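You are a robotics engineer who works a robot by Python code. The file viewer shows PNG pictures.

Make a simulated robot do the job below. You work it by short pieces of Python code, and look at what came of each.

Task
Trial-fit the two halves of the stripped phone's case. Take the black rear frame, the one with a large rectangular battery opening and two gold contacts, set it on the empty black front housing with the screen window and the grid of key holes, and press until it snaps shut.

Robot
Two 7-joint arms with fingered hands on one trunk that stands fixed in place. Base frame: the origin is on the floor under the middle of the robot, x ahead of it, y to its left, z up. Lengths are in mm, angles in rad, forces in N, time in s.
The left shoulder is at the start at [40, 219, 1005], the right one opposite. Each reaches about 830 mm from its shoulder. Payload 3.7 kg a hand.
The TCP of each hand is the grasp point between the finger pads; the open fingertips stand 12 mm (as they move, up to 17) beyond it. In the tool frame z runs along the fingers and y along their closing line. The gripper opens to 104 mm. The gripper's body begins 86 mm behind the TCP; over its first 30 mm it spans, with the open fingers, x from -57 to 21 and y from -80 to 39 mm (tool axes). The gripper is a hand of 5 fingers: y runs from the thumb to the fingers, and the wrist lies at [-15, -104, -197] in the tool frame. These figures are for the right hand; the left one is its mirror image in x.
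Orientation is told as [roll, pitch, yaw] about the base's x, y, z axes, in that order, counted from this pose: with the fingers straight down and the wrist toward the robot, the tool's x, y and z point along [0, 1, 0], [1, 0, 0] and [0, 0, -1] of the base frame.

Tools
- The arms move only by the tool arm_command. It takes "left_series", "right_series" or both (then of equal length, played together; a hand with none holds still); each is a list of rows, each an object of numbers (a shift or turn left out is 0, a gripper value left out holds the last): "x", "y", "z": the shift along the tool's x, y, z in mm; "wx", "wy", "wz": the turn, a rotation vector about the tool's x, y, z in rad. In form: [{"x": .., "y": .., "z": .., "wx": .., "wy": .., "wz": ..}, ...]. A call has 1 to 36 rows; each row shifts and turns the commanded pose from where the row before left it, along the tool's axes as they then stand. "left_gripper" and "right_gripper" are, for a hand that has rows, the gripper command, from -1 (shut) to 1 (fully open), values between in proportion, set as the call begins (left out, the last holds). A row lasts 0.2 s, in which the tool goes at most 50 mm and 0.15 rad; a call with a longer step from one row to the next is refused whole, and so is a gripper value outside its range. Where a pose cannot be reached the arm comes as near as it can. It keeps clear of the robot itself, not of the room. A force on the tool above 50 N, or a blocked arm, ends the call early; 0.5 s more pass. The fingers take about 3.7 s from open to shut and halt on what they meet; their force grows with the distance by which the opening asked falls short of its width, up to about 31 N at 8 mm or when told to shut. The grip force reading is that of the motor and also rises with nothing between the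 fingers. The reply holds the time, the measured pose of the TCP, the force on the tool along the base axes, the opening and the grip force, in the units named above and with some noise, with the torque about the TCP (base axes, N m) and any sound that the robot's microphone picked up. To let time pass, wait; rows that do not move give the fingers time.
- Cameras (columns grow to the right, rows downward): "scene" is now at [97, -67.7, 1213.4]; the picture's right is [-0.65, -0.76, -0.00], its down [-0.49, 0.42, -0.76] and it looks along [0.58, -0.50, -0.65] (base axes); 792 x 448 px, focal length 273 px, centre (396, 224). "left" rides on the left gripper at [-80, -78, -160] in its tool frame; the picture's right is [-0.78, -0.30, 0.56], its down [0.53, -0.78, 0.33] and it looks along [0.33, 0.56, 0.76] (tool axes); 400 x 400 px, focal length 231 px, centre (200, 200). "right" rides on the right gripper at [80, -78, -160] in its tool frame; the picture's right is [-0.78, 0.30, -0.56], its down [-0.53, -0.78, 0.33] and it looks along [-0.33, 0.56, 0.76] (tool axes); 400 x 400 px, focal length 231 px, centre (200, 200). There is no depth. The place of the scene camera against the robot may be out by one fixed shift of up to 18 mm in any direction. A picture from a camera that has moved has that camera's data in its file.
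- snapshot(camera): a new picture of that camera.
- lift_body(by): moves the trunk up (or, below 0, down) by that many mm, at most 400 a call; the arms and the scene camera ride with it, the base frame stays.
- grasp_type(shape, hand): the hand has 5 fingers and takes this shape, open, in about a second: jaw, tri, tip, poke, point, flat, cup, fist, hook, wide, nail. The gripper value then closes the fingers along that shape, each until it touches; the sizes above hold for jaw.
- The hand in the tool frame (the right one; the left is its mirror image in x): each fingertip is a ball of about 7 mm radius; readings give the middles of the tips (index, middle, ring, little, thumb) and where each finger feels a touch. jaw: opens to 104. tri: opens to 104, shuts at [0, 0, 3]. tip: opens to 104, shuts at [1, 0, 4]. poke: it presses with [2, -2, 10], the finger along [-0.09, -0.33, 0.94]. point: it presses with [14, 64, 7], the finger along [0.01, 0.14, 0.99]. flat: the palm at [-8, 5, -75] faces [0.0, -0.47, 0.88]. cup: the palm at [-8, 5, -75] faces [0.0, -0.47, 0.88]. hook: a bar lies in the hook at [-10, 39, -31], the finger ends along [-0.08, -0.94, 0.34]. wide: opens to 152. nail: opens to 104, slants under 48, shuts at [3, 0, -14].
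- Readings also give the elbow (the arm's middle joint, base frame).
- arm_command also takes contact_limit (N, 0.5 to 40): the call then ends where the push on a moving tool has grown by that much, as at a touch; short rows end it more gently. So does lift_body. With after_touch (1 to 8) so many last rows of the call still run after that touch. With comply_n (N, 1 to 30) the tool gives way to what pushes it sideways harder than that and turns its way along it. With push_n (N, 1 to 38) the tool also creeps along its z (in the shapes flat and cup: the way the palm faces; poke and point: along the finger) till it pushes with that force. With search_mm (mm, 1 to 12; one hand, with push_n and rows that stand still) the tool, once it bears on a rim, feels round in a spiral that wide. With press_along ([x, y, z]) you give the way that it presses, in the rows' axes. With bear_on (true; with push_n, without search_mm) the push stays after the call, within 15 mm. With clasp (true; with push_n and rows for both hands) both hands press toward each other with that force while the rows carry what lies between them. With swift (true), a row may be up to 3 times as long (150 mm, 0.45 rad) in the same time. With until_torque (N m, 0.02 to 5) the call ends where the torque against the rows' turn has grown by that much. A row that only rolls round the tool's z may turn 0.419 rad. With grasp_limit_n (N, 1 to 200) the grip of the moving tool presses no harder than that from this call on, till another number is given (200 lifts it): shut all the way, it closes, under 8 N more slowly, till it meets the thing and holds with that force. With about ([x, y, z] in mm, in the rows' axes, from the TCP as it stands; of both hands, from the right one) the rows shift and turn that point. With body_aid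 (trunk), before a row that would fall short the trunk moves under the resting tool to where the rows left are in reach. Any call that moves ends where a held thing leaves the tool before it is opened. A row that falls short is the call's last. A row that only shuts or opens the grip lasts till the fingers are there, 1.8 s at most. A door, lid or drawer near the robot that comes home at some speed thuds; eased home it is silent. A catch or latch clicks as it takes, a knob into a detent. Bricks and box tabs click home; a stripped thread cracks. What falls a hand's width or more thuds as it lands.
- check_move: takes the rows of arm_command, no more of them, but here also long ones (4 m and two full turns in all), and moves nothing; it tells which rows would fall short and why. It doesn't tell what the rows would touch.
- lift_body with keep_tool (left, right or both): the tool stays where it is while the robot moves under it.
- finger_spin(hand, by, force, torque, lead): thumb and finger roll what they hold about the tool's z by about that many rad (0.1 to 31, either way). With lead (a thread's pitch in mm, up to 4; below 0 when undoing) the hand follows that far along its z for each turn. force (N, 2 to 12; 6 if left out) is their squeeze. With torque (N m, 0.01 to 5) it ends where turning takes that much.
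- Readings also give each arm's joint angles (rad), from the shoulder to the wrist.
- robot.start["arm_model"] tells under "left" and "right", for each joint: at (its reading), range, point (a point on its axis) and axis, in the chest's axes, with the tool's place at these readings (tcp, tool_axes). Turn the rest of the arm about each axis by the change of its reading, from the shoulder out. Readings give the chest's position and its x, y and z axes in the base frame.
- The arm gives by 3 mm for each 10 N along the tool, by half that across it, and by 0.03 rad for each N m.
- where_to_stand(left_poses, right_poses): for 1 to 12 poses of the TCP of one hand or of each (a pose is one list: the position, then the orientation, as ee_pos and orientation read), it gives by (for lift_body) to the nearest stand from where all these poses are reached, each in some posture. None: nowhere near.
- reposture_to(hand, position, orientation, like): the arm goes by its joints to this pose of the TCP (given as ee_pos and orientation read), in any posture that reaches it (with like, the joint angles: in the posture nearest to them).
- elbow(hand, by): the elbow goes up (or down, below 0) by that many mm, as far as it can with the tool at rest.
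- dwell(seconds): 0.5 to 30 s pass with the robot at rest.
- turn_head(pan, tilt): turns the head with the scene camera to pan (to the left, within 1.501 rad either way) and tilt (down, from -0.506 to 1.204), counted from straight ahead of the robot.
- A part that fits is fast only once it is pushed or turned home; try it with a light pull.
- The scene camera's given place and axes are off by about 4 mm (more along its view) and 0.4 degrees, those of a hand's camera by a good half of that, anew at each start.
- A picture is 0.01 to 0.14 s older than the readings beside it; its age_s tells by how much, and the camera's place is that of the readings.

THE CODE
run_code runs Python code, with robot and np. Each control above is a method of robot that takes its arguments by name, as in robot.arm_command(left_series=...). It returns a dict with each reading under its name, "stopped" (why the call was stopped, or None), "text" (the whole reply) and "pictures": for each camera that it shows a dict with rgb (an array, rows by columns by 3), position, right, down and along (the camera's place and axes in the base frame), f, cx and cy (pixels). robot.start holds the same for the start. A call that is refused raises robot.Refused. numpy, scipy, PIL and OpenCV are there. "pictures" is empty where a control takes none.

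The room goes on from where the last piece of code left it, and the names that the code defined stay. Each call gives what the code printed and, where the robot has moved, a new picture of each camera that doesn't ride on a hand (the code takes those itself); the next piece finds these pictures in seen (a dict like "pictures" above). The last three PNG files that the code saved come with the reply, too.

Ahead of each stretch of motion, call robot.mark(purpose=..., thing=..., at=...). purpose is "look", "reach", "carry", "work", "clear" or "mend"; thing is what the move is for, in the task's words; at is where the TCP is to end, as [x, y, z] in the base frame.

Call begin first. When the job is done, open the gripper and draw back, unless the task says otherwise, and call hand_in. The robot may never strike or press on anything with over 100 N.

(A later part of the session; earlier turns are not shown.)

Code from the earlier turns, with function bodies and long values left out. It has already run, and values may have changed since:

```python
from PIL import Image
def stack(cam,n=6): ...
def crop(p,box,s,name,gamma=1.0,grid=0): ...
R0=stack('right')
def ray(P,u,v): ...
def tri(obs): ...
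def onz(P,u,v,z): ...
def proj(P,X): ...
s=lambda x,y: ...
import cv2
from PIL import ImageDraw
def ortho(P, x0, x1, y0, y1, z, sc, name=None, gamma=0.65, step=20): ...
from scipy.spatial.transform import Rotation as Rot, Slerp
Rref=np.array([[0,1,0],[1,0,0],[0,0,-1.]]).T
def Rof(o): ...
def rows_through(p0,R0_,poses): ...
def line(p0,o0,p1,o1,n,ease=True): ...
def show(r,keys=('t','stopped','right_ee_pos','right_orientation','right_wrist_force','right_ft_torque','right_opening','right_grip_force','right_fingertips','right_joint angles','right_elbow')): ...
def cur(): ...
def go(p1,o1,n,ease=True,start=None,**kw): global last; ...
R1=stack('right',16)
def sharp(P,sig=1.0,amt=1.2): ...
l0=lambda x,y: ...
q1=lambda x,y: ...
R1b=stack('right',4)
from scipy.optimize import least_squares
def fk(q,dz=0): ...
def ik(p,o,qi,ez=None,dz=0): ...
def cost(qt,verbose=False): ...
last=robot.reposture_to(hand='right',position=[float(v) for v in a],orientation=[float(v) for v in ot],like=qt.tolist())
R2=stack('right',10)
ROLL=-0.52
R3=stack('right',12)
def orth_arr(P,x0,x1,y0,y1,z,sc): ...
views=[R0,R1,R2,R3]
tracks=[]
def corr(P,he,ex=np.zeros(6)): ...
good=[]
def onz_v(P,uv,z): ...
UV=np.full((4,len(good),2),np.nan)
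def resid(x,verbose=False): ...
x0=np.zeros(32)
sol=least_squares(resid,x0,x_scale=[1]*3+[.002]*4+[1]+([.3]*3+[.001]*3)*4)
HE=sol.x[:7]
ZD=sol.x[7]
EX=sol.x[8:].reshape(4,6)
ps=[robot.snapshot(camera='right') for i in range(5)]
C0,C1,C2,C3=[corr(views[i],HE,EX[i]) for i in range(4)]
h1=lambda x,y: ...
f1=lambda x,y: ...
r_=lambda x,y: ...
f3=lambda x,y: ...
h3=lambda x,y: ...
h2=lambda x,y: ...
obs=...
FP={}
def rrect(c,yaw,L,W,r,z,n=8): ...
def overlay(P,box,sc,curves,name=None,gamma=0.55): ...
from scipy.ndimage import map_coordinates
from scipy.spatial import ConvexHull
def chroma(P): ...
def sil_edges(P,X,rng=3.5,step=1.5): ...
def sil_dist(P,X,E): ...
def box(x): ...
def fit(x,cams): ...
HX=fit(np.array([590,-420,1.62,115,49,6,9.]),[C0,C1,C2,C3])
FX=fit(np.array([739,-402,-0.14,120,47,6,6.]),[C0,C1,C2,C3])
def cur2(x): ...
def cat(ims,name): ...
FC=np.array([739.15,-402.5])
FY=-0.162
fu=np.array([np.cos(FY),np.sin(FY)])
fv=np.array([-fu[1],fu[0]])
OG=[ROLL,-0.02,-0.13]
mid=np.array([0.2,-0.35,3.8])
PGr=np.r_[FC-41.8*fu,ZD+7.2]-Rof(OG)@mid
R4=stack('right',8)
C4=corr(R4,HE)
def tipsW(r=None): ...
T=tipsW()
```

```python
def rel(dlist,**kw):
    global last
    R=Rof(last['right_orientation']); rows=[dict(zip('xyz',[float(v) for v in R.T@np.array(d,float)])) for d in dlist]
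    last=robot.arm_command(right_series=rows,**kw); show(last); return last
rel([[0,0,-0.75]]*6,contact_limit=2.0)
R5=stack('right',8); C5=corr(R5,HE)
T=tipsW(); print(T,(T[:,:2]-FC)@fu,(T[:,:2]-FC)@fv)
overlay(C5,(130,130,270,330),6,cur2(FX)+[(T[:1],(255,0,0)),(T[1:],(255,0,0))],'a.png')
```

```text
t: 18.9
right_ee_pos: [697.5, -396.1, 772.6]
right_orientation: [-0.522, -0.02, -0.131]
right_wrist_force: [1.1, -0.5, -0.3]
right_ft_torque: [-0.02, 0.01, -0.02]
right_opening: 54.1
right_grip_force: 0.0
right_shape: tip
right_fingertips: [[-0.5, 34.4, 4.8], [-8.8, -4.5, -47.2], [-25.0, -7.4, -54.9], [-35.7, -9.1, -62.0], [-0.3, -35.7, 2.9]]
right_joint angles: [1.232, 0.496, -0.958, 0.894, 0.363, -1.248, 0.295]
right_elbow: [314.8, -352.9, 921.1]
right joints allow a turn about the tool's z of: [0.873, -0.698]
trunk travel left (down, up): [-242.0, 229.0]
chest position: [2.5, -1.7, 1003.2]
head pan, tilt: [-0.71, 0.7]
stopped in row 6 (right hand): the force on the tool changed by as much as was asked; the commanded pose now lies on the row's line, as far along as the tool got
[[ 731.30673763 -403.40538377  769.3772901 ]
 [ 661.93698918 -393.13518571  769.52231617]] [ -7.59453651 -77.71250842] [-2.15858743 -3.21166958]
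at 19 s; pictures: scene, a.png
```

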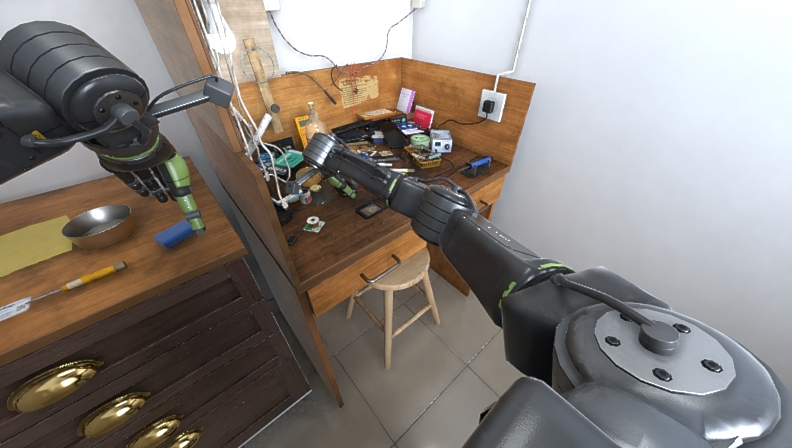

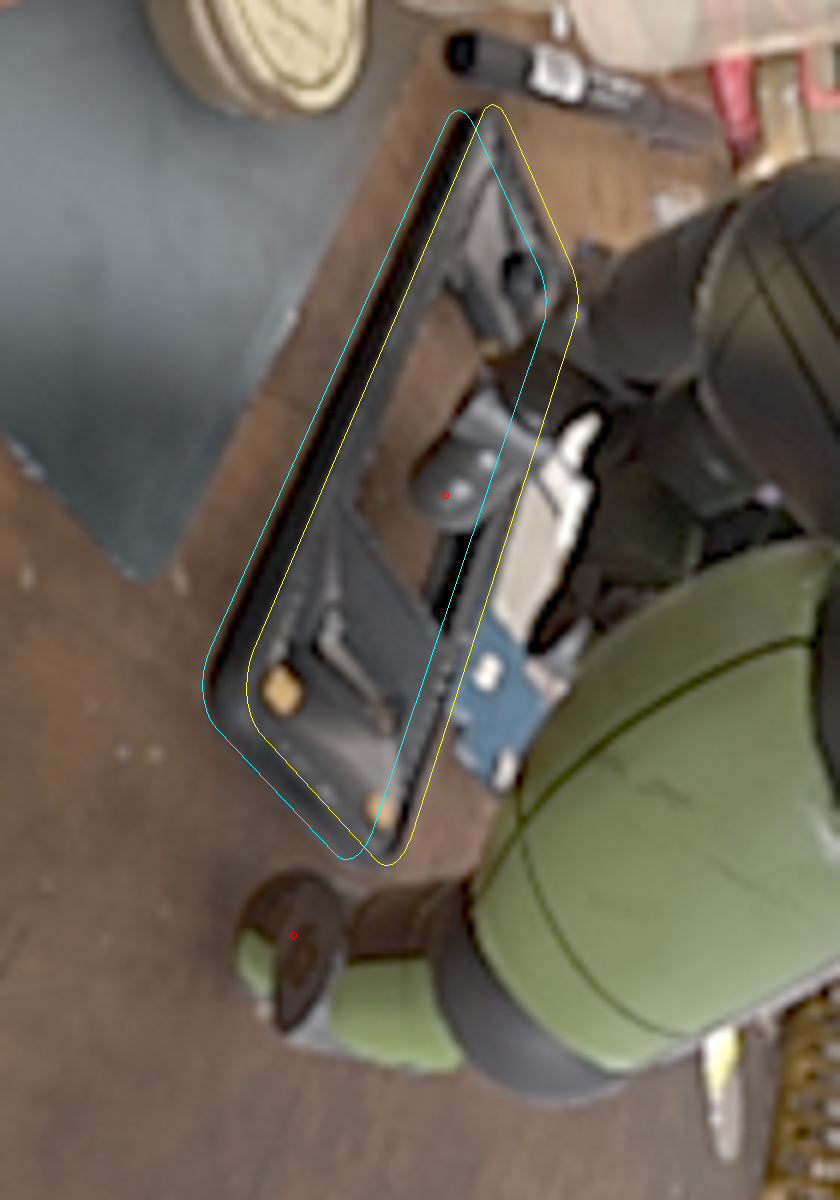

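```python
def Cm(P):
    C=np.array([P['right'],P['down'],P['along']]).T; U,_,Vt=np.linalg.svd(C); return U@Vt
data=[(R0,[398.9,-436.6,942.2],[0,0.002,-0.001]),(R1,[528.1,-417.6,851.0],[0.003,0,-0.071]),(R1b,[528.0,-417.6,850.7],[0.003,0,-0.071]),(R2,[553.1,-424.6,899.9],[-0.269,-0.139,-0.027]),(R3,[695.9,-393.0,804.4],[-0.517,0.001,-0.148]),(R4,[698.9,-394.5,775.3],[-0.522,-0.02,-0.131]),(R5,[697.5,-396.1,772.6],[-0.522,-0.02,-0.131])]
offs=np.array([Rof(o).T@(np.array(P['position'])-p) for P,p,o in data]); print(offs.round(1),offs.mean(0))
Rs=Rot.from_matrix([Rof(o).T@Cm(P) for P,p,o in data]); Rtc=Rs.mean().as_matrix(); print((Rs*Rs.mean().inv()).as_rotvec().round(4))
OFF=offs.mean(0)
def tool(P):
    R=Cm(P)@Rtc.T; return np.array(P['position'])-R@OFF,R
def eul(R): return Rot.from_matrix(R@Rref.T).as_euler('xyz')
for P in (R3,R4,R5):
    p,R=tool(P); T=np.array([[-0.5,34.4,4.8],[0.3,-35.4,2.8]])@R.T+p; print(p.round(1),eul(R).round(3),(T[:,:2]-FC)@fu,(T[:,:2]-FC)@fv,T[:,2])
def blob(P,u,v,rad=5):
    a=np.asarray(P['rgb']).astype(float); w=a[...,0]-a[...,2]
    for it in range(4):
        yy,xx=np.mgrid[0:400,0:400]+.5; m=(xx-u)**2+(yy-v)**2<rad**2; ww=np.clip(w-0.35*w[m].max(),0,None)*m; u,v=(ww*xx).sum()/ww.sum(),(ww*yy).sum()/ww.sum()
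    return np.array([u,v])
for P in (C1,C2,C3,C4,C5):
    print([ (onz(P,*blob(P,*proj(P,FP[k]),4),767.1)-FP[k]).round(2) for k in ('gold1','gold2')])
```

```text
[[  81.8  -80.  -158.6]
 [  81.5  -77.9 -159.7]
 [  81.6  -77.7 -159.7]
 [  80.4  -78.  -161.9]
 [  81.3  -78.2 -159.5]
 [  80.8  -78.1 -157.9]
 [  81.3  -77.2 -160.6]] [  81.24912825  -78.16611208 -159.68965645]
[[ 0.0013  0.0001 -0.0006]
 [-0.0009 -0.0005 -0.0005]
 [ 0.0001 -0.0008 -0.0007]
 [-0.0017  0.0013  0.0011]
 [ 0.0016  0.0001 -0.0005]
 [-0.0012  0.0016  0.0016]
 [ 0.0009 -0.0018 -0.0003]]
[ 695.7 -393.   804. ] [-0.517  0.003 -0.148] [-10.03009096 -79.84285061] [0.00079657 0.72870718] [800.00941119 801.53543097]
[ 698.9 -395.6  773.9] [-0.52  -0.022 -0.132] [ -6.28254196 -76.11424785] [-1.50097241 -1.92229403] [770.70991389 770.52192177]
[ 698.4 -395.9  773.6] [-0.524 -0.019 -0.131] [ -6.77116311 -76.60289337] [-1.83780329 -2.29544979] [770.31206035 770.31479422]
[array([-0.28, -0.14,  0.  ]), array([0.05, 0.06, 0.03])]
[array([0.24, 0.15, 0.  ]), array([-0.25, -0.62,  0.03])]
[array([ 0.07, -0.05,  0.  ]), array([ 0.08, -0.41,  0.03])]
[array([-1.44,  1.4 ,  0.  ]), array([-1.33,  2.12,  0.03])]
[array([-0.64, -1.04,  0.  ]), array([-0.69, -1.19,  0.03])]
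at 19 s; pictures: none, as the robot has not moved
```

```python
rel([[0,0,0]]*2,right_gripper=-1,grasp_limit_n=8)
R6=stack('right',6); C6=corr(R6,HE)
overlay(C6,(130,130,270,330),6,cur2(FX),'a.png')
```

```text
t: 20.8
right_ee_pos: [699.4, -394.4, 775.1]
right_orientation: [-0.521, -0.024, -0.131]
right_wrist_force: [-0.2, -0.3, 3.5]
right_mean force: [-0.36, 0.04, 1.14]
right_ft_torque: [-0.03, 0.0, 0.04]
right_opening: 26.2
right_grip_force: 5.6
right_shape: tip
right_fingertips: [[-0.1, 18.1, 2.6], [-8.8, -4.2, -54.5], [-25.9, -7.0, -60.6], [-35.4, -8.0, -66.7], [-1.1, -19.9, 3.5]]
right_touch: [[2.5, 17.7, 9.4], -, -, -, [1.9, -19.0, 8.1]]
right_joint angles: [1.234, 0.496, -0.958, 0.895, 0.361, -1.25, 0.295]
right_elbow: [314.8, -352.9, 921.1]
right joints allow a turn about the tool's z of: [0.873, -0.698]
trunk travel left (down, up): [-242.0, 229.0]
chest position: [2.9, -1.0, 1003.9]
head pan, tilt: [-0.71, 0.7]
at 21 s; pictures: scene, a.png
```

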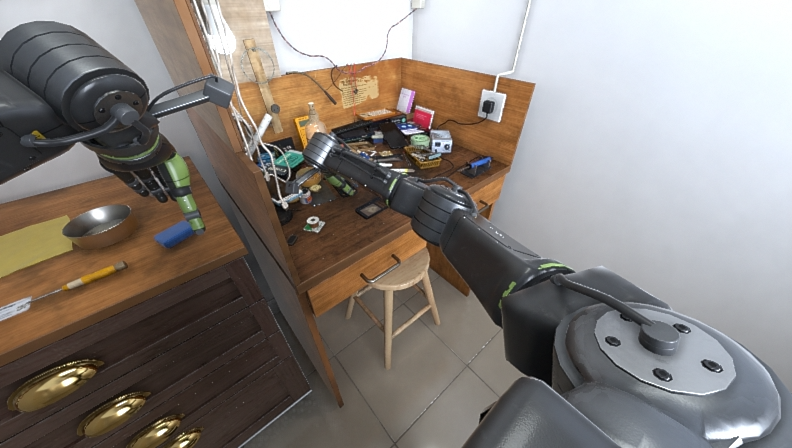

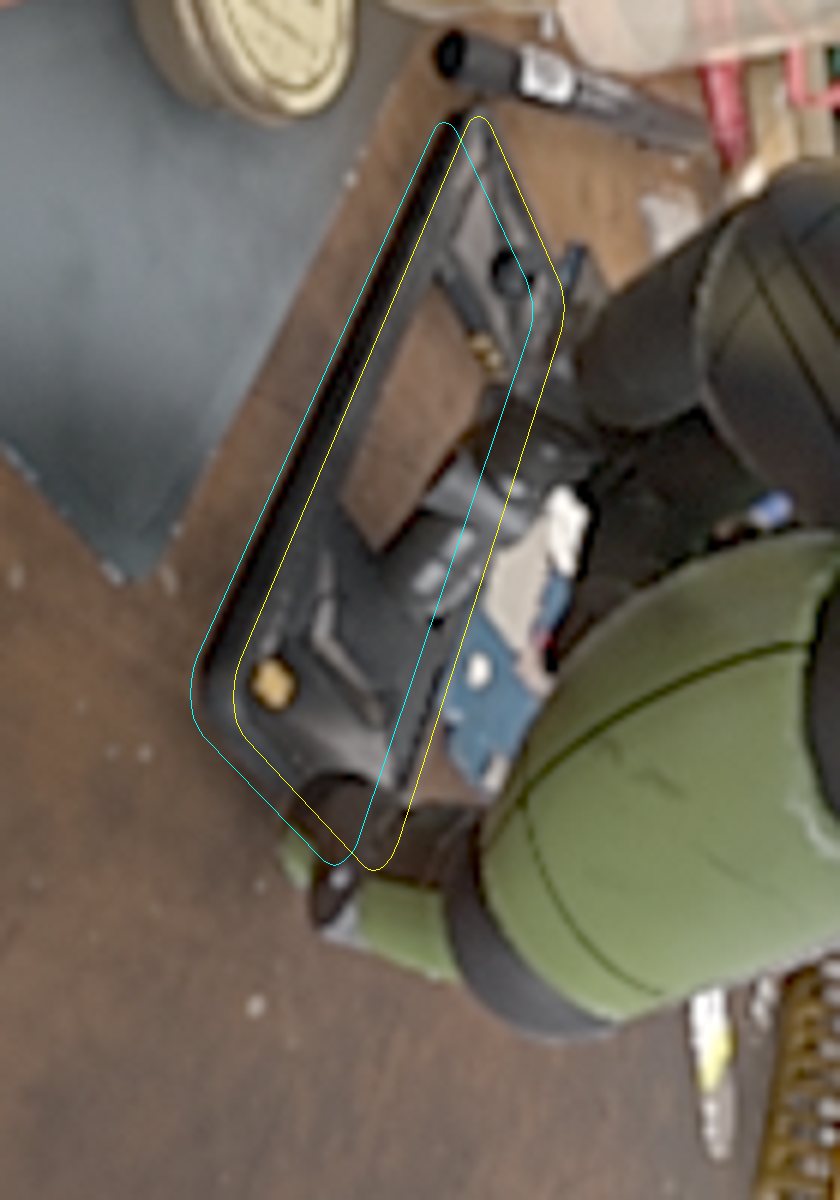

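```python
robot.mark(purpose='mend',thing='black rear frame',at=[698,-395,782])
rel([[0,0,0],[0,0,1],[0,0,3],[0,0,3]],right_gripper=0.0)
last=robot.grasp_type(shape='nail',hand='right'); show(last)
R7=stack('right',6); C7=corr(R7,HE)
overlay(C7,(130,130,290,350),5,cur2(FX),'a.png')
```

```text
t: 22.5
right_ee_pos: [699.6, -395.9, 780.1]
right_orientation: [-0.522, -0.02, -0.132]
right_wrist_force: [-0.3, 0.0, 0.0]
right_ft_torque: [0.0, 0.0, 0.02]
right_opening: 52.1
right_grip_force: 0.0
right_shape: tip
right_fingertips: [[-0.3, 33.0, 4.2], [-8.8, -3.4, -46.9], [-25.2, -6.6, -56.0], [-36.0, -8.0, -62.0], [-0.1, -32.9, 3.0]]
right_joint angles: [1.243, 0.496, -0.955, 0.894, 0.367, -1.257, 0.286]
right_elbow: [317.0, -353.7, 922.7]
right joints allow a turn about the tool's z of: [0.873, -0.698]
trunk travel left (down, up): [-242.0, 229.0]
chest position: [2.5, -0.8, 1004.7]
head pan, tilt: [-0.71, 0.7]
t: 23.4
right_ee_pos: [699.7, -396.0, 780.1]
right_orientation: [-0.522, -0.02, -0.132]
right_wrist_force: [-0.7, -0.1, 0.7]
right_ft_torque: [0.0, 0.02, 0.01]
right_opening: 96.6
right_grip_force: 0.1
right_shape: nail
right_fingertips: [[-0.6, 57.8, 3.2], [-8.8, -3.4, -46.9], [-25.2, -6.6, -56.0], [-36.0, -8.0, -62.0], [0.3, -59.8, 1.5]]
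right_joint angles: [1.243, 0.496, -0.955, 0.894, 0.365, -1.257, 0.286]
right_elbow: [317.0, -353.7, 922.7]
trunk travel left (down, up): [-242.0, 229.0]
chest position: [2.5, -0.8, 1004.7]
head pan, tilt: [-0.71, 0.7]
at 25 s; pictures: scene, a.png
```

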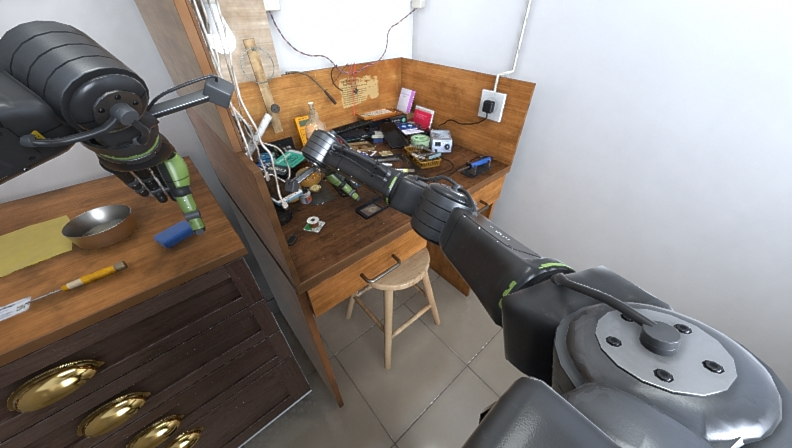

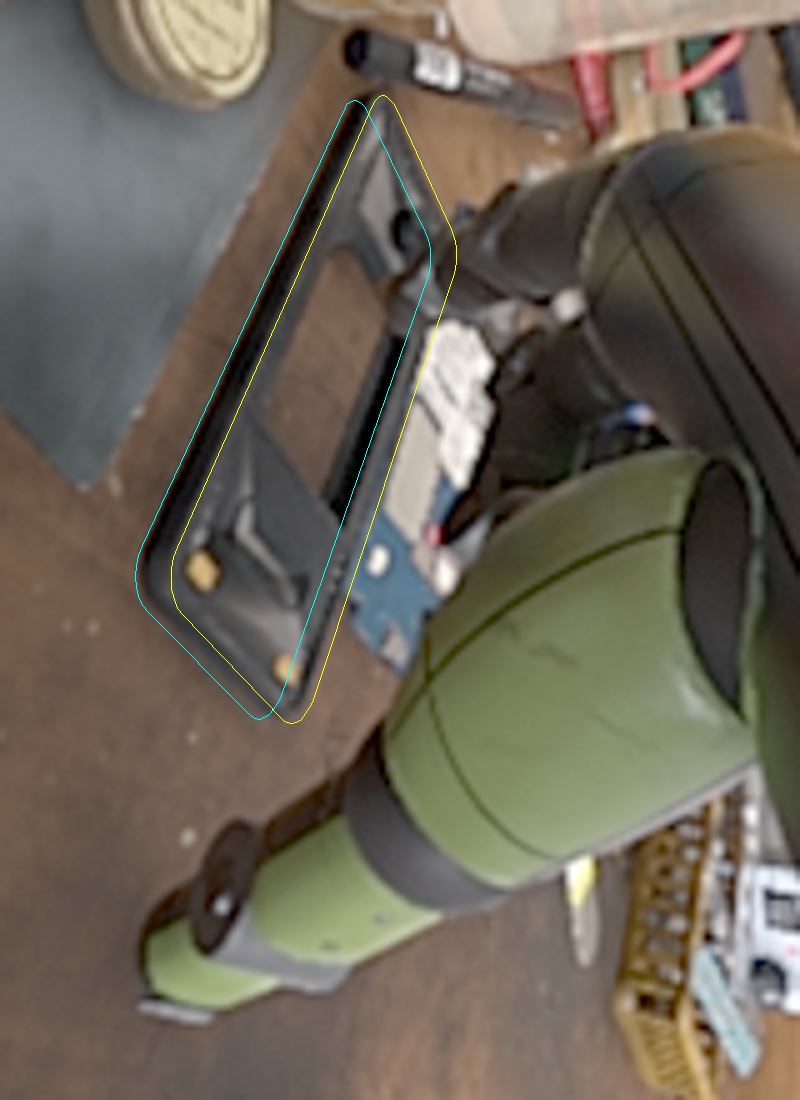

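```python
robot.mark(purpose='reach',thing='black rear frame',at=[698,-398,766])
rel([[0,0,0]],right_gripper=-0.115)
R8=stack('right',8); C8=corr(R8,HE)
T=tipsW(); print(T,(T[:,:2]-FC)@fu,(T[:,:2]-FC)@fv)
p,R=tool(R8); T=np.array(last['right_fingertips'])[[0,4]]@R.T+p
overlay(C8,(140,140,260,310),8,cur2(FX)+[(T[:1],(255,0,0)),(T[1:],(255,0,0))],'a.png')
```

```text
t: 26.1
right_ee_pos: [699.7, -395.9, 780.1]
right_orientation: [-0.522, -0.02, -0.132]
right_wrist_force: [-0.3, 0.8, 0.0]
right_mean force: [0.18, 0.0, -0.07]
right_ft_torque: [0.01, 0.01, 0.06]
right_opening: 46.9
right_grip_force: 0.0
right_shape: nail
right_fingertips: [[0.5, 28.3, -13.9], [-9.2, -3.9, -47.3], [-25.2, -6.6, -56.0], [-36.0, -8.0, -62.0], [1.3, -31.6, -13.0]]
right_joint angles: [1.243, 0.496, -0.955, 0.894, 0.365, -1.257, 0.286]
right_elbow: [317.0, -353.7, 922.7]
right joints allow a turn about the tool's z of: [0.873, -0.698]
trunk travel left (down, up): [-242.0, 229.0]
chest position: [2.6, -0.8, 1004.7]
head pan, tilt: [-0.71, 0.7]
[[ 728.48352367 -392.29286414  792.46314426]
 [ 669.17207196 -384.17110875  790.08642678]] [-12.17314951 -72.0179939 ] [8.35306955 6.80200123]
at 26 s; pictures: scene, a.png
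```

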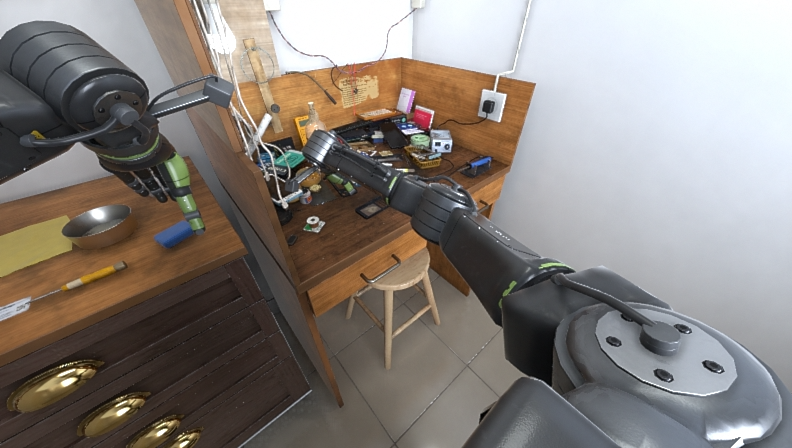

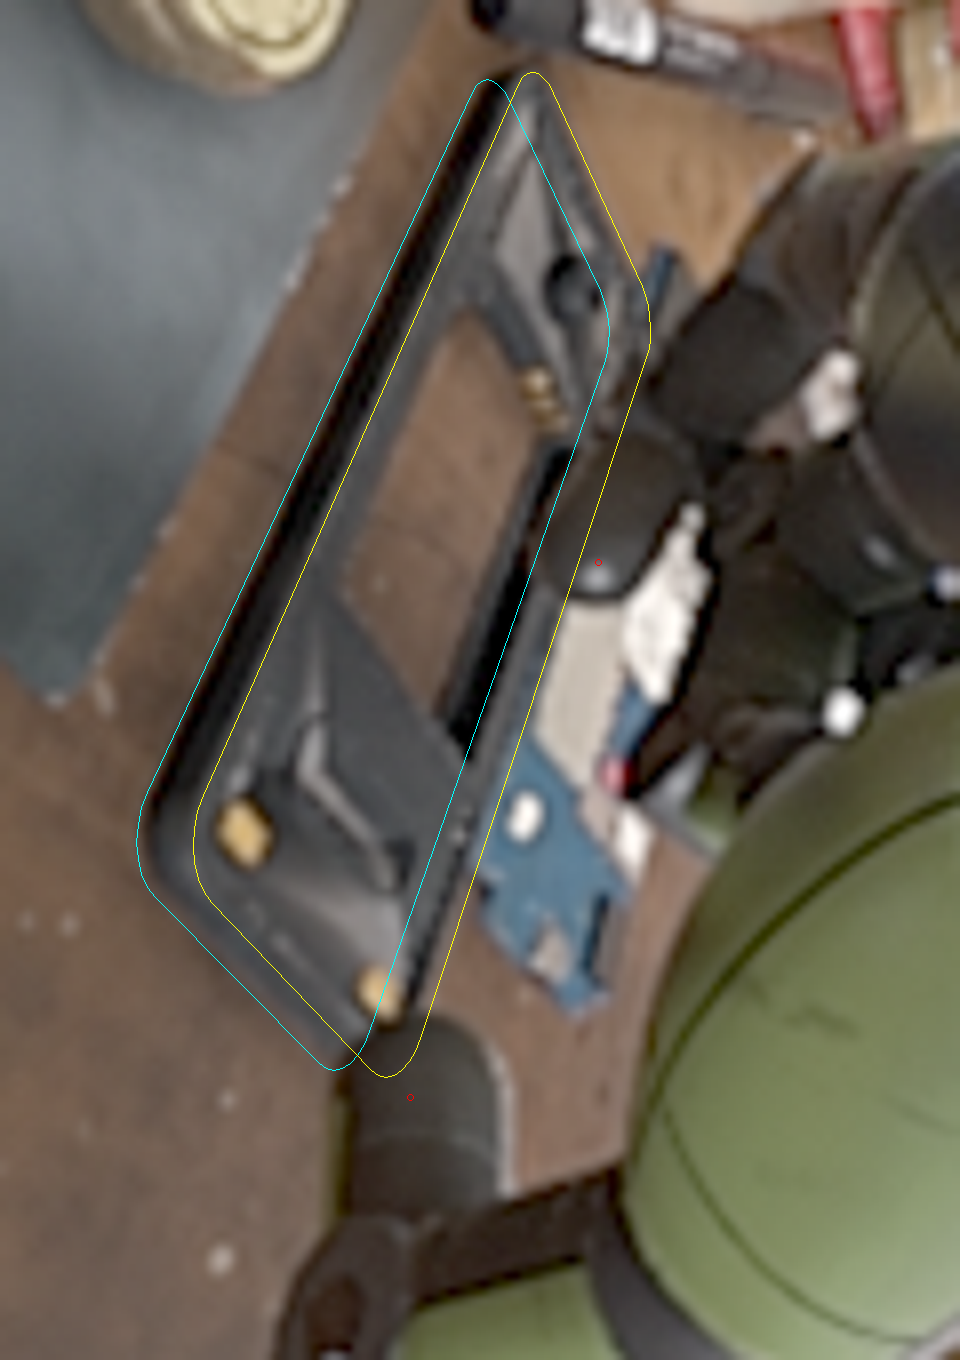

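```python
LX0,LX1,LY0,LY1,LS=480,800,-640,-240,2
def hp(P,sig):
    a,uv=orth_arr(P,LX0,LX1,LY0,LY1,ZD,LS); g=np.log(a.clip(5,255)).mean(-1); g=cv2.GaussianBlur(g,(0,0),sig)-cv2.GaussianBlur(g,(0,0),6)
    ok=(uv>3).all(-1)&(uv<397).all(-1); ui=uv.astype(int).clip(0,399); ok&=hm2[ui[...,1],ui[...,0]]==0
    ab=cv2.GaussianBlur(a,(0,0),2); ok&=(ab[...,0]>1.08*ab[...,2])&(ab[...,0]>1.06*ab[...,1])
    return g.astype(np.float32),cv2.erode(cv2.morphologyEx(ok.astype(np.uint8),cv2.MORPH_CLOSE,np.ones((5,5),np.uint8)),np.ones((41,41),np.uint8))
hm2=np.zeros((400,400),np.uint8); cv2.fillPoly(hm2,[np.array([[195,180],[255,150],[300,150],[400,225],[400,400],[335,400],[280,330],[150,345],[160,270],[185,255]])],1)
REF=[hp(P,1.0) for P in (C1,C2,C3)]
def localize(P,verbose=True):
    C=corr(P,HE); ex=np.zeros(6)
    for it in range(2):
        Cc=corr(P,HE,ex); g,ok=hp(Cc,1.3); Xs=[];U=[];h=13;sr=10 if it==0 else 4
        for rg,rok in REF:
            m=(ok&rok).astype(np.uint8); pts=cv2.goodFeaturesToTrack(rg,120,0.002,12,mask=m,blockSize=9)
            if pts is None: continue
            for cx,cy in pts[:,0].astype(int):
                if min(cx,cy)<h+sr or cx>=g.shape[1]-h-sr or cy>=g.shape[0]-h-sr: continue
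                K=cv2.matchTemplate(g[cy-h-sr:cy+h+sr+1,cx-h-sr:cx+h+sr+1],rg[cy-h:cy+h+1,cx-h:cx+h+1],cv2.TM_CCOEFF_NORMED); my,mx=np.unravel_index(K.argmax(),K.shape)
                if K.max()<0.75 or min(mx,my)==0 or max(mx,my)==2*sr: continue
                sp=lambda a,b,c:0.5*(a-c)/(a-2*b+c)
                dx=mx-sr+sp(*K[my,mx-1:mx+2]); dy=my-sr+sp(*K[my-1:my+2,mx])
                Xs.append([LX1-(cy+.5)/LS,LY1-(cx+.5)/LS,ZD]); U.append(proj(Cc,[LX1-(cy+dy+.5)/LS,LY1-(cx+dx+.5)/LS,ZD]))
        Xs=np.array(Xs);U=np.array(U)
        def f(e):
            r=(proj(corr(P,HE,e),Xs)-U).ravel(); r=np.sign(r)*np.sqrt(2*np.log1p(0.5*(r/0.2)**2))
            return np.r_[0.5*r,e[:3]/1.0,e[3:]/0.002]
        s_=least_squares(f,ex if it else np.r_[np.median(Xs-onz_v(Cc,U,ZD),0),0,0,0],x_scale=[1]*3+[.002]*3); ex=s_.x
    Cc=corr(P,HE,ex)
    if verbose: print('loc n',len(Xs),'med',np.median(abs(proj(Cc,Xs)-U)).round(2),ex.round(4))
    return Cc,corr(P,np.zeros(6),ex)
C8,N8=localize(R8)
for nm,P,tp_ in (('R5',R5,[[-0.5,34.4,4.8],[0.3,-35.4,2.8]]),('R6',R6,[[-0.1,18.1,2.6],[-1.1,-19.9,3.5],[2.5,17.7,9.4],[1.9,-19,8.1]]),('R8',R8,[[0.5,28.3,-13.9],[1.3,-31.6,-13]])):
    C,N=localize(P); p,R=tool(N); T=np.array(tp_)@R.T+p; print(nm,p.round(1),eul(R).round(3),((T[:,:2]-FC)@fu).round(1),((T[:,:2]-FC)@fv).round(1),(T[:,2]-ZD).round(1),[(onz(C,*blob(C,*proj(C,FP[k]),4),767.1)-FP[k]).round(2) for k in ('gold1',)])
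OG=[ROLL,0.005,-0.157]
mid=np.array([0.9,-1.6,-13.5])
PGr=np.r_[FC-41.5*fu+2.5*fv,ZD+10]-Rof(OG)@mid; print(PGr)
p,R=tool(N8)
go(PGr+[0,0,4],OG,3,start=(p,np.array([-0.522,-0.02,-0.132])))
R9=stack('right',8); C9,N9=localize(R9); p,R=tool(N9); T=np.array(last['right_fingertips'])[[0,4]]@R.T+p
print(p.round(1),((T[:,:2]-FC)@fu).round(1),((T[:,:2]-FC)@fv).round(1),(T[:,2]-ZD).round(1))
overlay(C9,(140,130,270,340),6,cur2(FX)+[(T[:1],(255,0,0)),(T[1:],(255,0,0))],'a.png')
```

```text
loc n 281 med 0.15 [-0.0198  0.7696  0.2145 -0.0012  0.0002  0.0007]
loc n 284 med 0.15 [ 0.5253  1.1742  0.4408  0.001  -0.0007 -0.0004]
R5 [ 698.9 -394.7  773.9] [-0.523 -0.02  -0.132] [ -6.4 -76.3] [-0.5 -1. ] [9. 9.] [array([ 0.07, -0.24,  0.  ])]
loc n 285 med 0.14 [-0.0308 -0.1818 -0.5232  0.0008  0.0009 -0.0003]
R6 [ 698.8 -394.5  775.8] [-0.524 -0.023 -0.132] [-23.  -60.9 -23.2 -59.9] [ 0.6 -1.9 -0.6 -1.5] [12.4 11.2  5.2  5.7] [array([ 0.93, -0.26,  0.  ])]
loc n 281 med 0.15 [-0.0198  0.7696  0.2145 -0.0012  0.0002  0.0007]
R8 [ 699.5 -395.2  779.9] [-0.523 -0.021 -0.131] [-12.5 -72.3] [9.  7.4] [30.7 28.3] [array([ 1.  , -0.26,  0.  ])]
[ 698.95032078 -400.97726936  760.33532039]
t: 27.2
right_ee_pos: [698.8, -400.3, 762.3]
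right_orientation: [-0.516, 0.0, -0.157]
right_wrist_force: [0.7, -0.2, 0.1]
right_ft_torque: [0.01, -0.01, -0.04]
right_opening: 45.9
right_grip_force: 0.1
right_shape: nail
right_fingertips: [[1.4, 29.6, -14.1], [-9.2, -3.9, -47.3], [-24.9, -7.4, -54.8], [-35.3, -7.2, -61.1], [0.7, -29.5, -14.6]]
right_joint angles: [1.237, 0.473, -0.955, 0.824, 0.361, -1.236, 0.29]
right_elbow: [319.6, -351.0, 923.4]
right joints allow a turn about the tool's z of: [0.698, -0.698]
trunk travel left (down, up): [-242.0, 229.0]
chest position: [2.6, -0.8, 1004.7]
head pan, tilt: [-0.71, 0.7]
loc n 256 med 0.15 [-0.0123  0.5486  0.3879 -0.0023 -0.0004  0.0009]
[ 698.8 -400.6  764.6] [-10.5 -69.6] [3.7 3.1] [14.6 15.4]
at 27 s; pictures: scene, a.png
```

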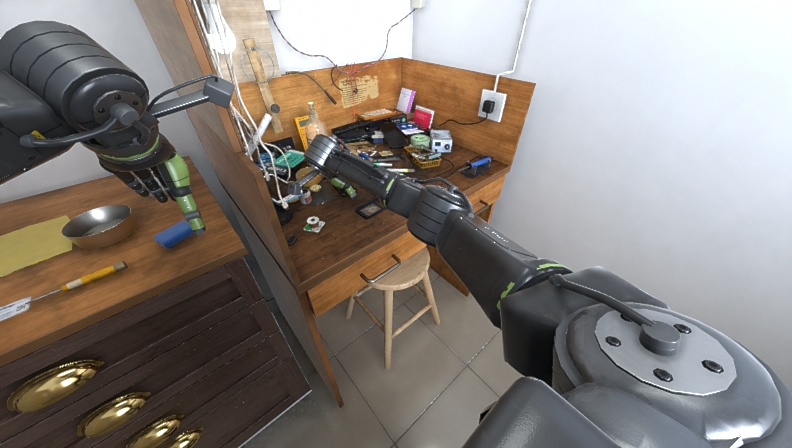

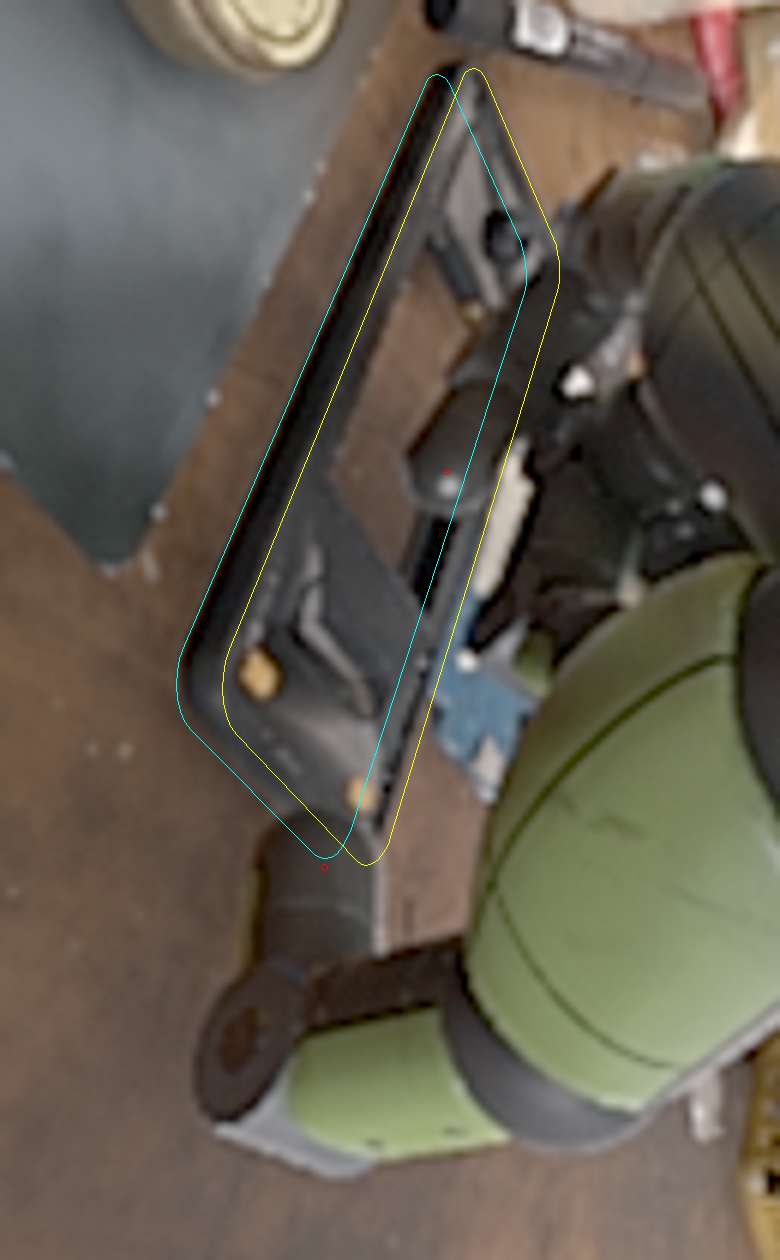

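```python
def downT(): return [float(v) for v in Rof(last['right_orientation']).T@np.array([0,0,-1.])]
rel([[0,0,0]]*6,push_n=3,press_along=downT())
R10=stack('right',8); C10,N10=localize(R10); p,R=tool(N10); T=np.array(last['right_fingertips'])[[0,4]]@R.T+p
print(p.round(1),((T[:,:2]-FC)@fu).round(1),((T[:,:2]-FC)@fv).round(1),(T[:,2]-ZD).round(1))
def touchW(p,R):
    for t in last.get('right_touch') or []:
        if t is not None and not isinstance(t,str):
            X=R@np.array(t)+p; print('touch',X.round(1),round((X[:2]-FC)@fu,1),round((X[:2]-FC)@fv,1),round(X[2]-ZD,1))
touchW(p,R)
overlay(C10,(140,130,270,340),6,cur2(FX)+[(T[:1],(255,0,0)),(T[1:],(255,0,0))],'a.png')
```

```text
t: 28.9
right_ee_pos: [697.9, -400.3, 757.1]
right_orientation: [-0.516, -0.002, -0.157]
right_wrist_force: [0.0, 0.2, 1.6]
right_mean force: [0.12, -0.06, 0.07]
right_ft_torque: [0.02, 0.02, 0.01]
right_opening: 45.8
right_grip_force: 0.0
right_shape: nail
right_fingertips: [[1.4, 29.6, -14.1], [-9.2, -3.9, -47.3], [-24.9, -7.4, -54.8], [-35.3, -7.2, -61.1], [0.7, -29.5, -14.6]]
right_touch: [[5.1, 26.8, -6.0], -, -, -, [8.3, -25.8, -8.0]]
right_joint angles: [1.229, 0.469, -0.955, 0.819, 0.356, -1.222, 0.295]
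right_elbow: [319.5, -347.9, 919.4]
right joints allow a turn about the tool's z of: [0.698, -0.698]
trunk travel left (down, up): [-242.0, 229.0]
chest position: [2.4, -0.7, 1004.7]
head pan, tilt: [-0.71, 0.7]
loc n 238 med 0.18 [ 0.9872  0.0328 -0.1805 -0.0009  0.0001  0.0013]
[ 698.8 -400.2  757.9] [-10.6 -69.7] [4.1 3.4] [7.9 8.6]
touch [ 726.4 -397.1  760.6] -13.4 3.3 -1.0
touch [ 675.1 -385.2  760.7] -66.0 6.8 -0.9
at 29 s; pictures: scene, a.png
```

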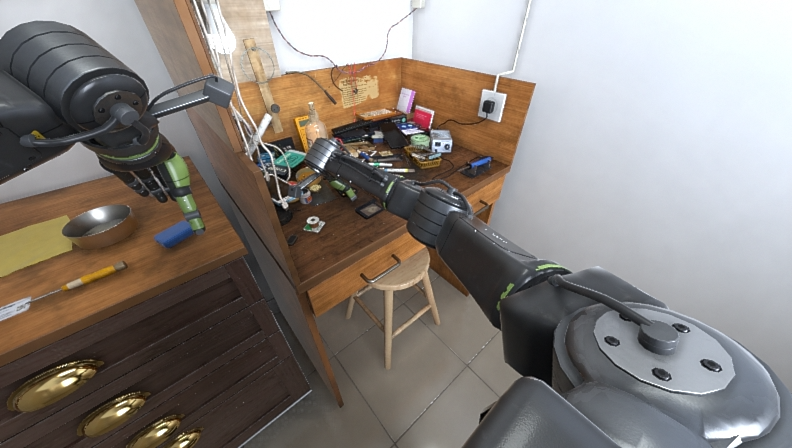

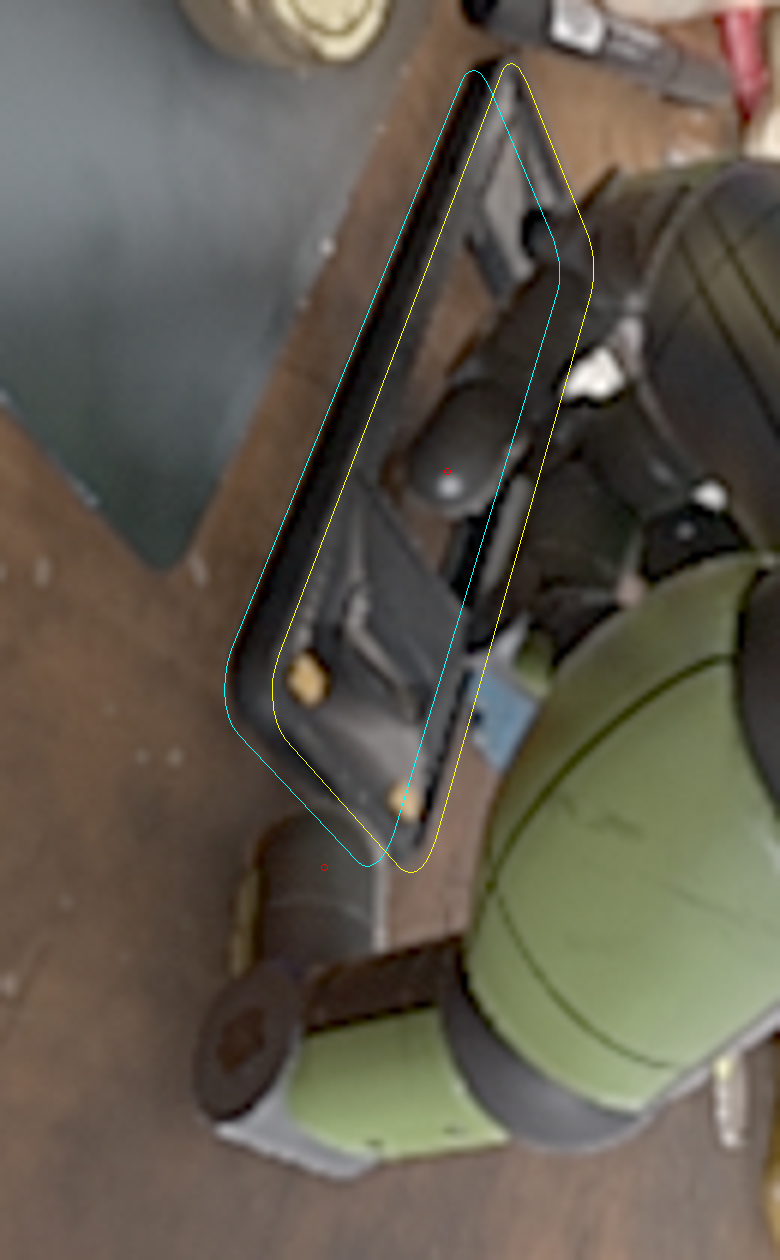

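```python
rel([[0,0,0]]*3,push_n=3,press_along=downT(),right_gripper=-1,grasp_limit_n=5)
R11=stack('right',8); C11,N11=localize(R11); p,R=tool(N11); T=np.array(last['right_fingertips'])[[0,4]]@R.T+p
print(p.round(1),((T[:,:2]-FC)@fu).round(1),((T[:,:2]-FC)@fv).round(1),(T[:,2]-ZD).round(1)); touchW(p,R)
overlay(C11,(140,130,270,340),6,cur2(FX)+[(T[:1],(255,0,0)),(T[1:],(255,0,0))],'a.png')
```

```text
t: 30.6
right_ee_pos: [697.8, -399.8, 756.9]
right_orientation: [-0.517, -0.004, -0.157]
right_wrist_force: [-0.1, 0.1, 3.0]
right_mean force: [-0.13, -0.3, 2.56]
right_ft_torque: [0.05, -0.03, 0.01]
right_opening: 32.4
right_grip_force: 5.5
right_shape: nail
right_fingertips: [[1.9, 22.3, -14.6], [-8.4, -4.5, -54.5], [-24.9, -6.5, -63.2], [-35.7, -7.0, -68.6], [0.9, -25.2, -15.1]]
right_touch: [[2.0, 18.1, -10.6], -, -, -, [-0.1, -18.7, -10.2]]
right_joint angles: [1.227, 0.469, -0.955, 0.82, 0.354, -1.22, 0.297]
right_elbow: [316.1, -349.1, 915.6]
right joints allow a turn about the tool's z of: [0.698, -0.698]
trunk travel left (down, up): [-242.0, 229.0]
chest position: [2.1, -0.6, 1004.7]
head pan, tilt: [-0.71, 0.7]
loc n 238 med 0.19 [ 1.1326 -0.3038 -0.1784 -0.0008  0.0003  0.0009]
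[ 698.8 -400.1  757.7] [-18.  -65.5] [4.9 4. ] [7.9 8.6]
touch [ 717.7 -396.   765.9] -22.2 3.0 4.3
touch [ 681.1 -392.2  766.5] -59.0 0.8 4.9
at 31 s; pictures: scene, a.png
```

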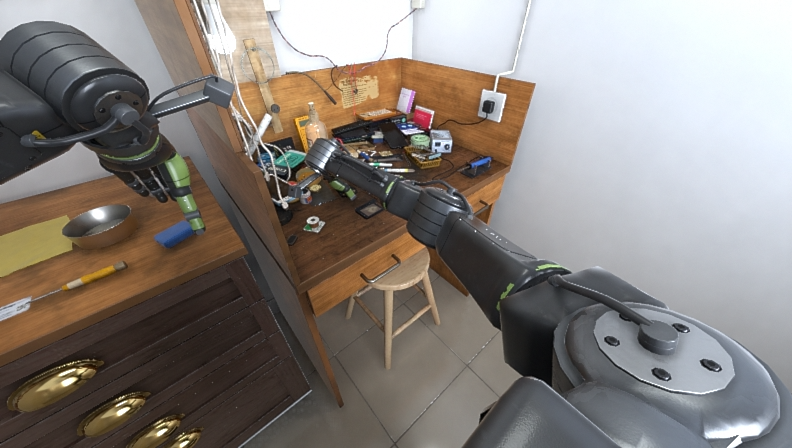

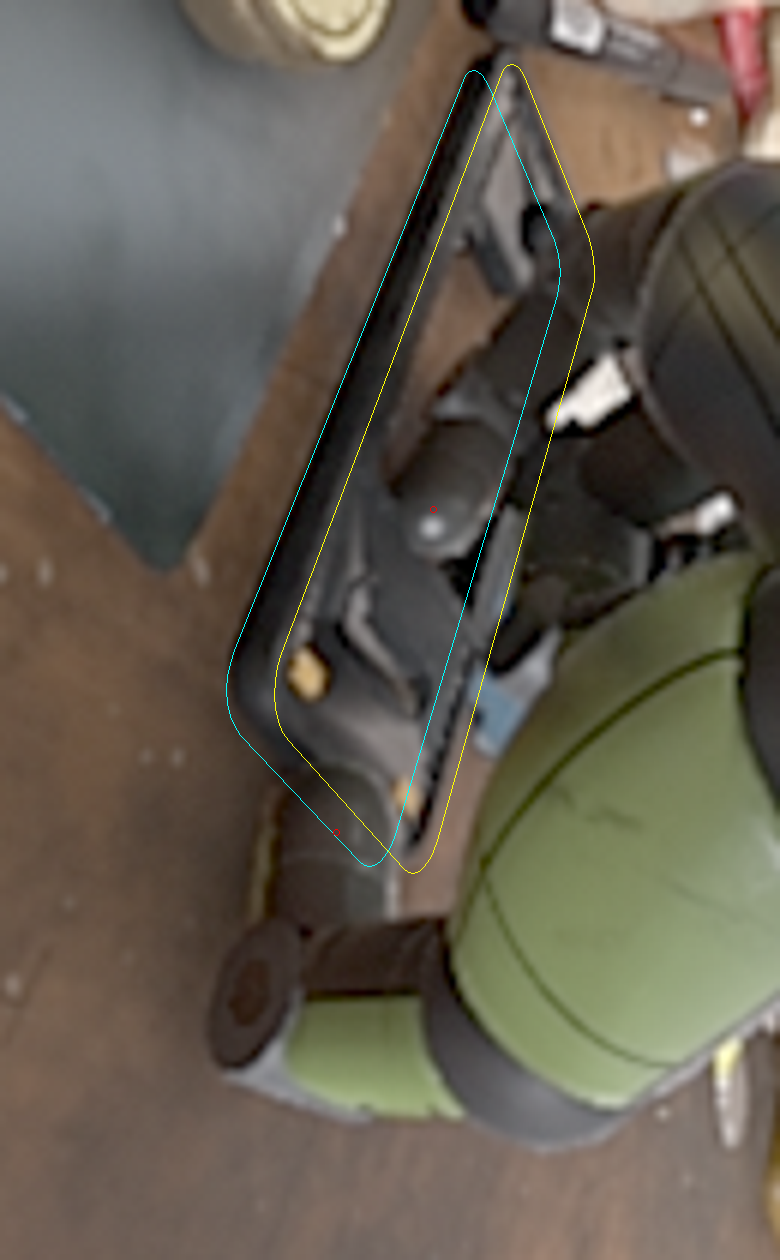

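```python
robot.mark(purpose='carry',thing='black rear frame',at=[698,-400,781])
rel([[0,0,3],[0,0,6],[0,0,8],[0,0,7]])
R12=stack('right',8); C12,N12=localize(R12); p,R=tool(N12); print(p.round(1)); touchW(p,R)
cat([crop(sharp(R11),(140,130,270,340),5,'/tmp/t.jpg',0.55),crop(sharp(R12),(140,130,270,340),5,'/tmp/t.jpg',0.55)],'a.png')
```

```text
t: 31.8
right_ee_pos: [698.2, -400.6, 780.7]
right_orientation: [-0.518, -0.001, -0.155]
right_wrist_force: [0.8, 0.3, -1.0]
right_ft_torque: [0.0, 0.02, 0.01]
right_opening: 32.6
right_grip_force: 3.4
right_shape: nail
right_fingertips: [[1.9, 22.3, -14.6], [-9.2, -2.9, -53.6], [-24.6, -5.5, -62.4], [-36.3, -7.2, -67.1], [2.2, -24.3, -15.1]]
right_touch: [[-3.1, 18.5, -7.9], -, -, -, [-2.2, -19.5, -6.8]]
right_joint angles: [1.258, 0.478, -0.942, 0.841, 0.367, -1.265, 0.269]
right_elbow: [317.7, -348.3, 926.8]
right joints allow a turn about the tool's z of: [0.873, -0.698]
trunk travel left (down, up): [-242.0, 229.0]
chest position: [2.5, -0.8, 1004.7]
head pan, tilt: [-0.71, 0.7]
loc n 273 med 0.13 [ 0.1625  0.3022  1.4308 -0.0018  0.0011  0.0001]
[ 698.7 -401.   780.9]
touch [ 717.1 -402.7  789.3] -21.7 -3.7 27.7
touch [ 679.6 -396.5  787.8] -59.7 -3.7 26.2
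at 32 s; pictures: scene, a.png
```

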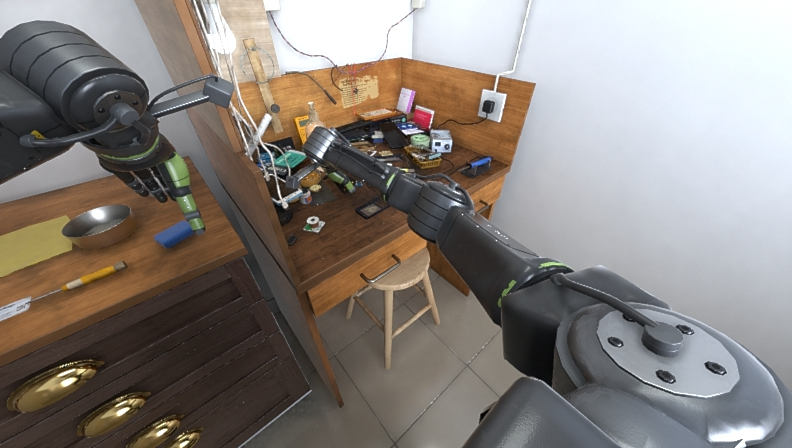

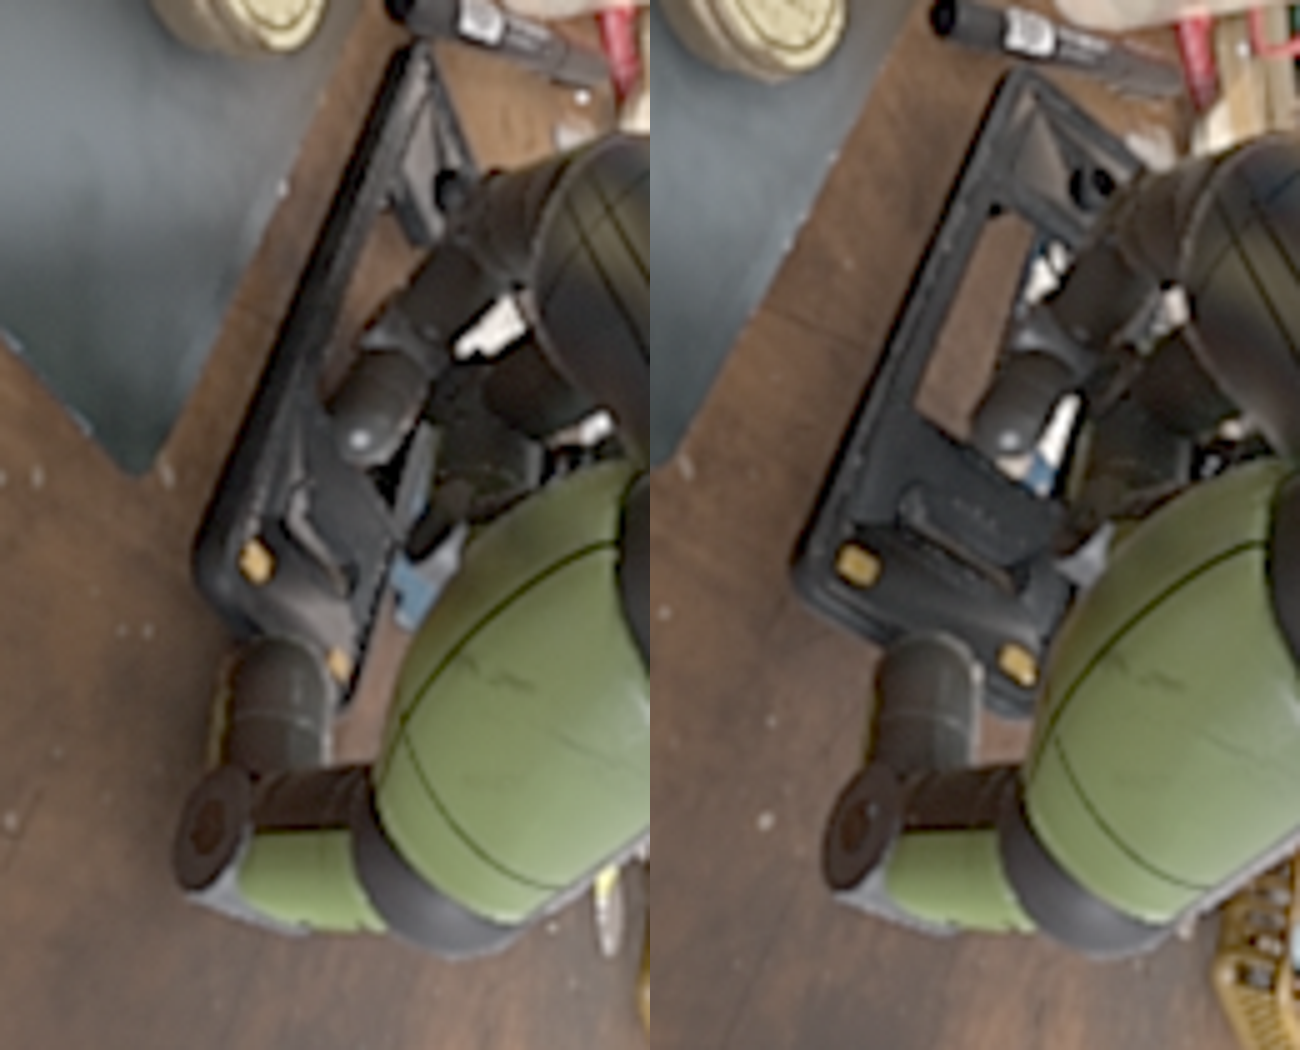

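```python
C4,N4=localize(R4); C5,N5=localize(R5)
GM=np.array([[-52.85,16,5.5],[-52.85,-16,5.5]]); LENS=np.array([[40.6,0,8.6]])
OUT0=rrect([0,0],0,120,50,6.5,0); OUT1=rrect([0,0],0,120,50,6.5,5.5); OPN=np.array([[-23,17.5,5.5],[-23,-17.5,5.5],[30,-17.5,5.5],[30,17.5,5.5]])
def fw(x,X): return np.asarray(X)@Rot.from_euler('xyz',x[3:6]).as_matrix().T+x[:3]
def fcurves(x): return [(fw(x,OUT0),(0,255,255)),(fw(x,OUT1),(255,255,0)),(fw(x,OPN),(255,0,255)),(fw(x,GM[:1]),(255,0,0)),(fw(x,GM[1:]),(255,0,0)),(fw(x,LENS),(255,0,0))]
F0=np.r_[FC,ZD,0,0,FY]
cat([overlay(C1,(160,90,225,170),9,fcurves(F0)),overlay(C3,(130,140,215,275),7,fcurves(F0)),overlay(C4,(155,140,235,285),7,fcurves(F0))],'a.png')
crop(sharp(R12),(160,135,250,285),9,'b.png',0.5)
```

```text
loc n 282 med 0.15 [ 0.6828  1.765   2.2521 -0.0019  0.0022 -0.0008]
loc n 284 med 0.15 [ 0.5253  1.1742  0.4408  0.001  -0.0007 -0.0004]
at 32 s; pictures: a.png, b.png
```

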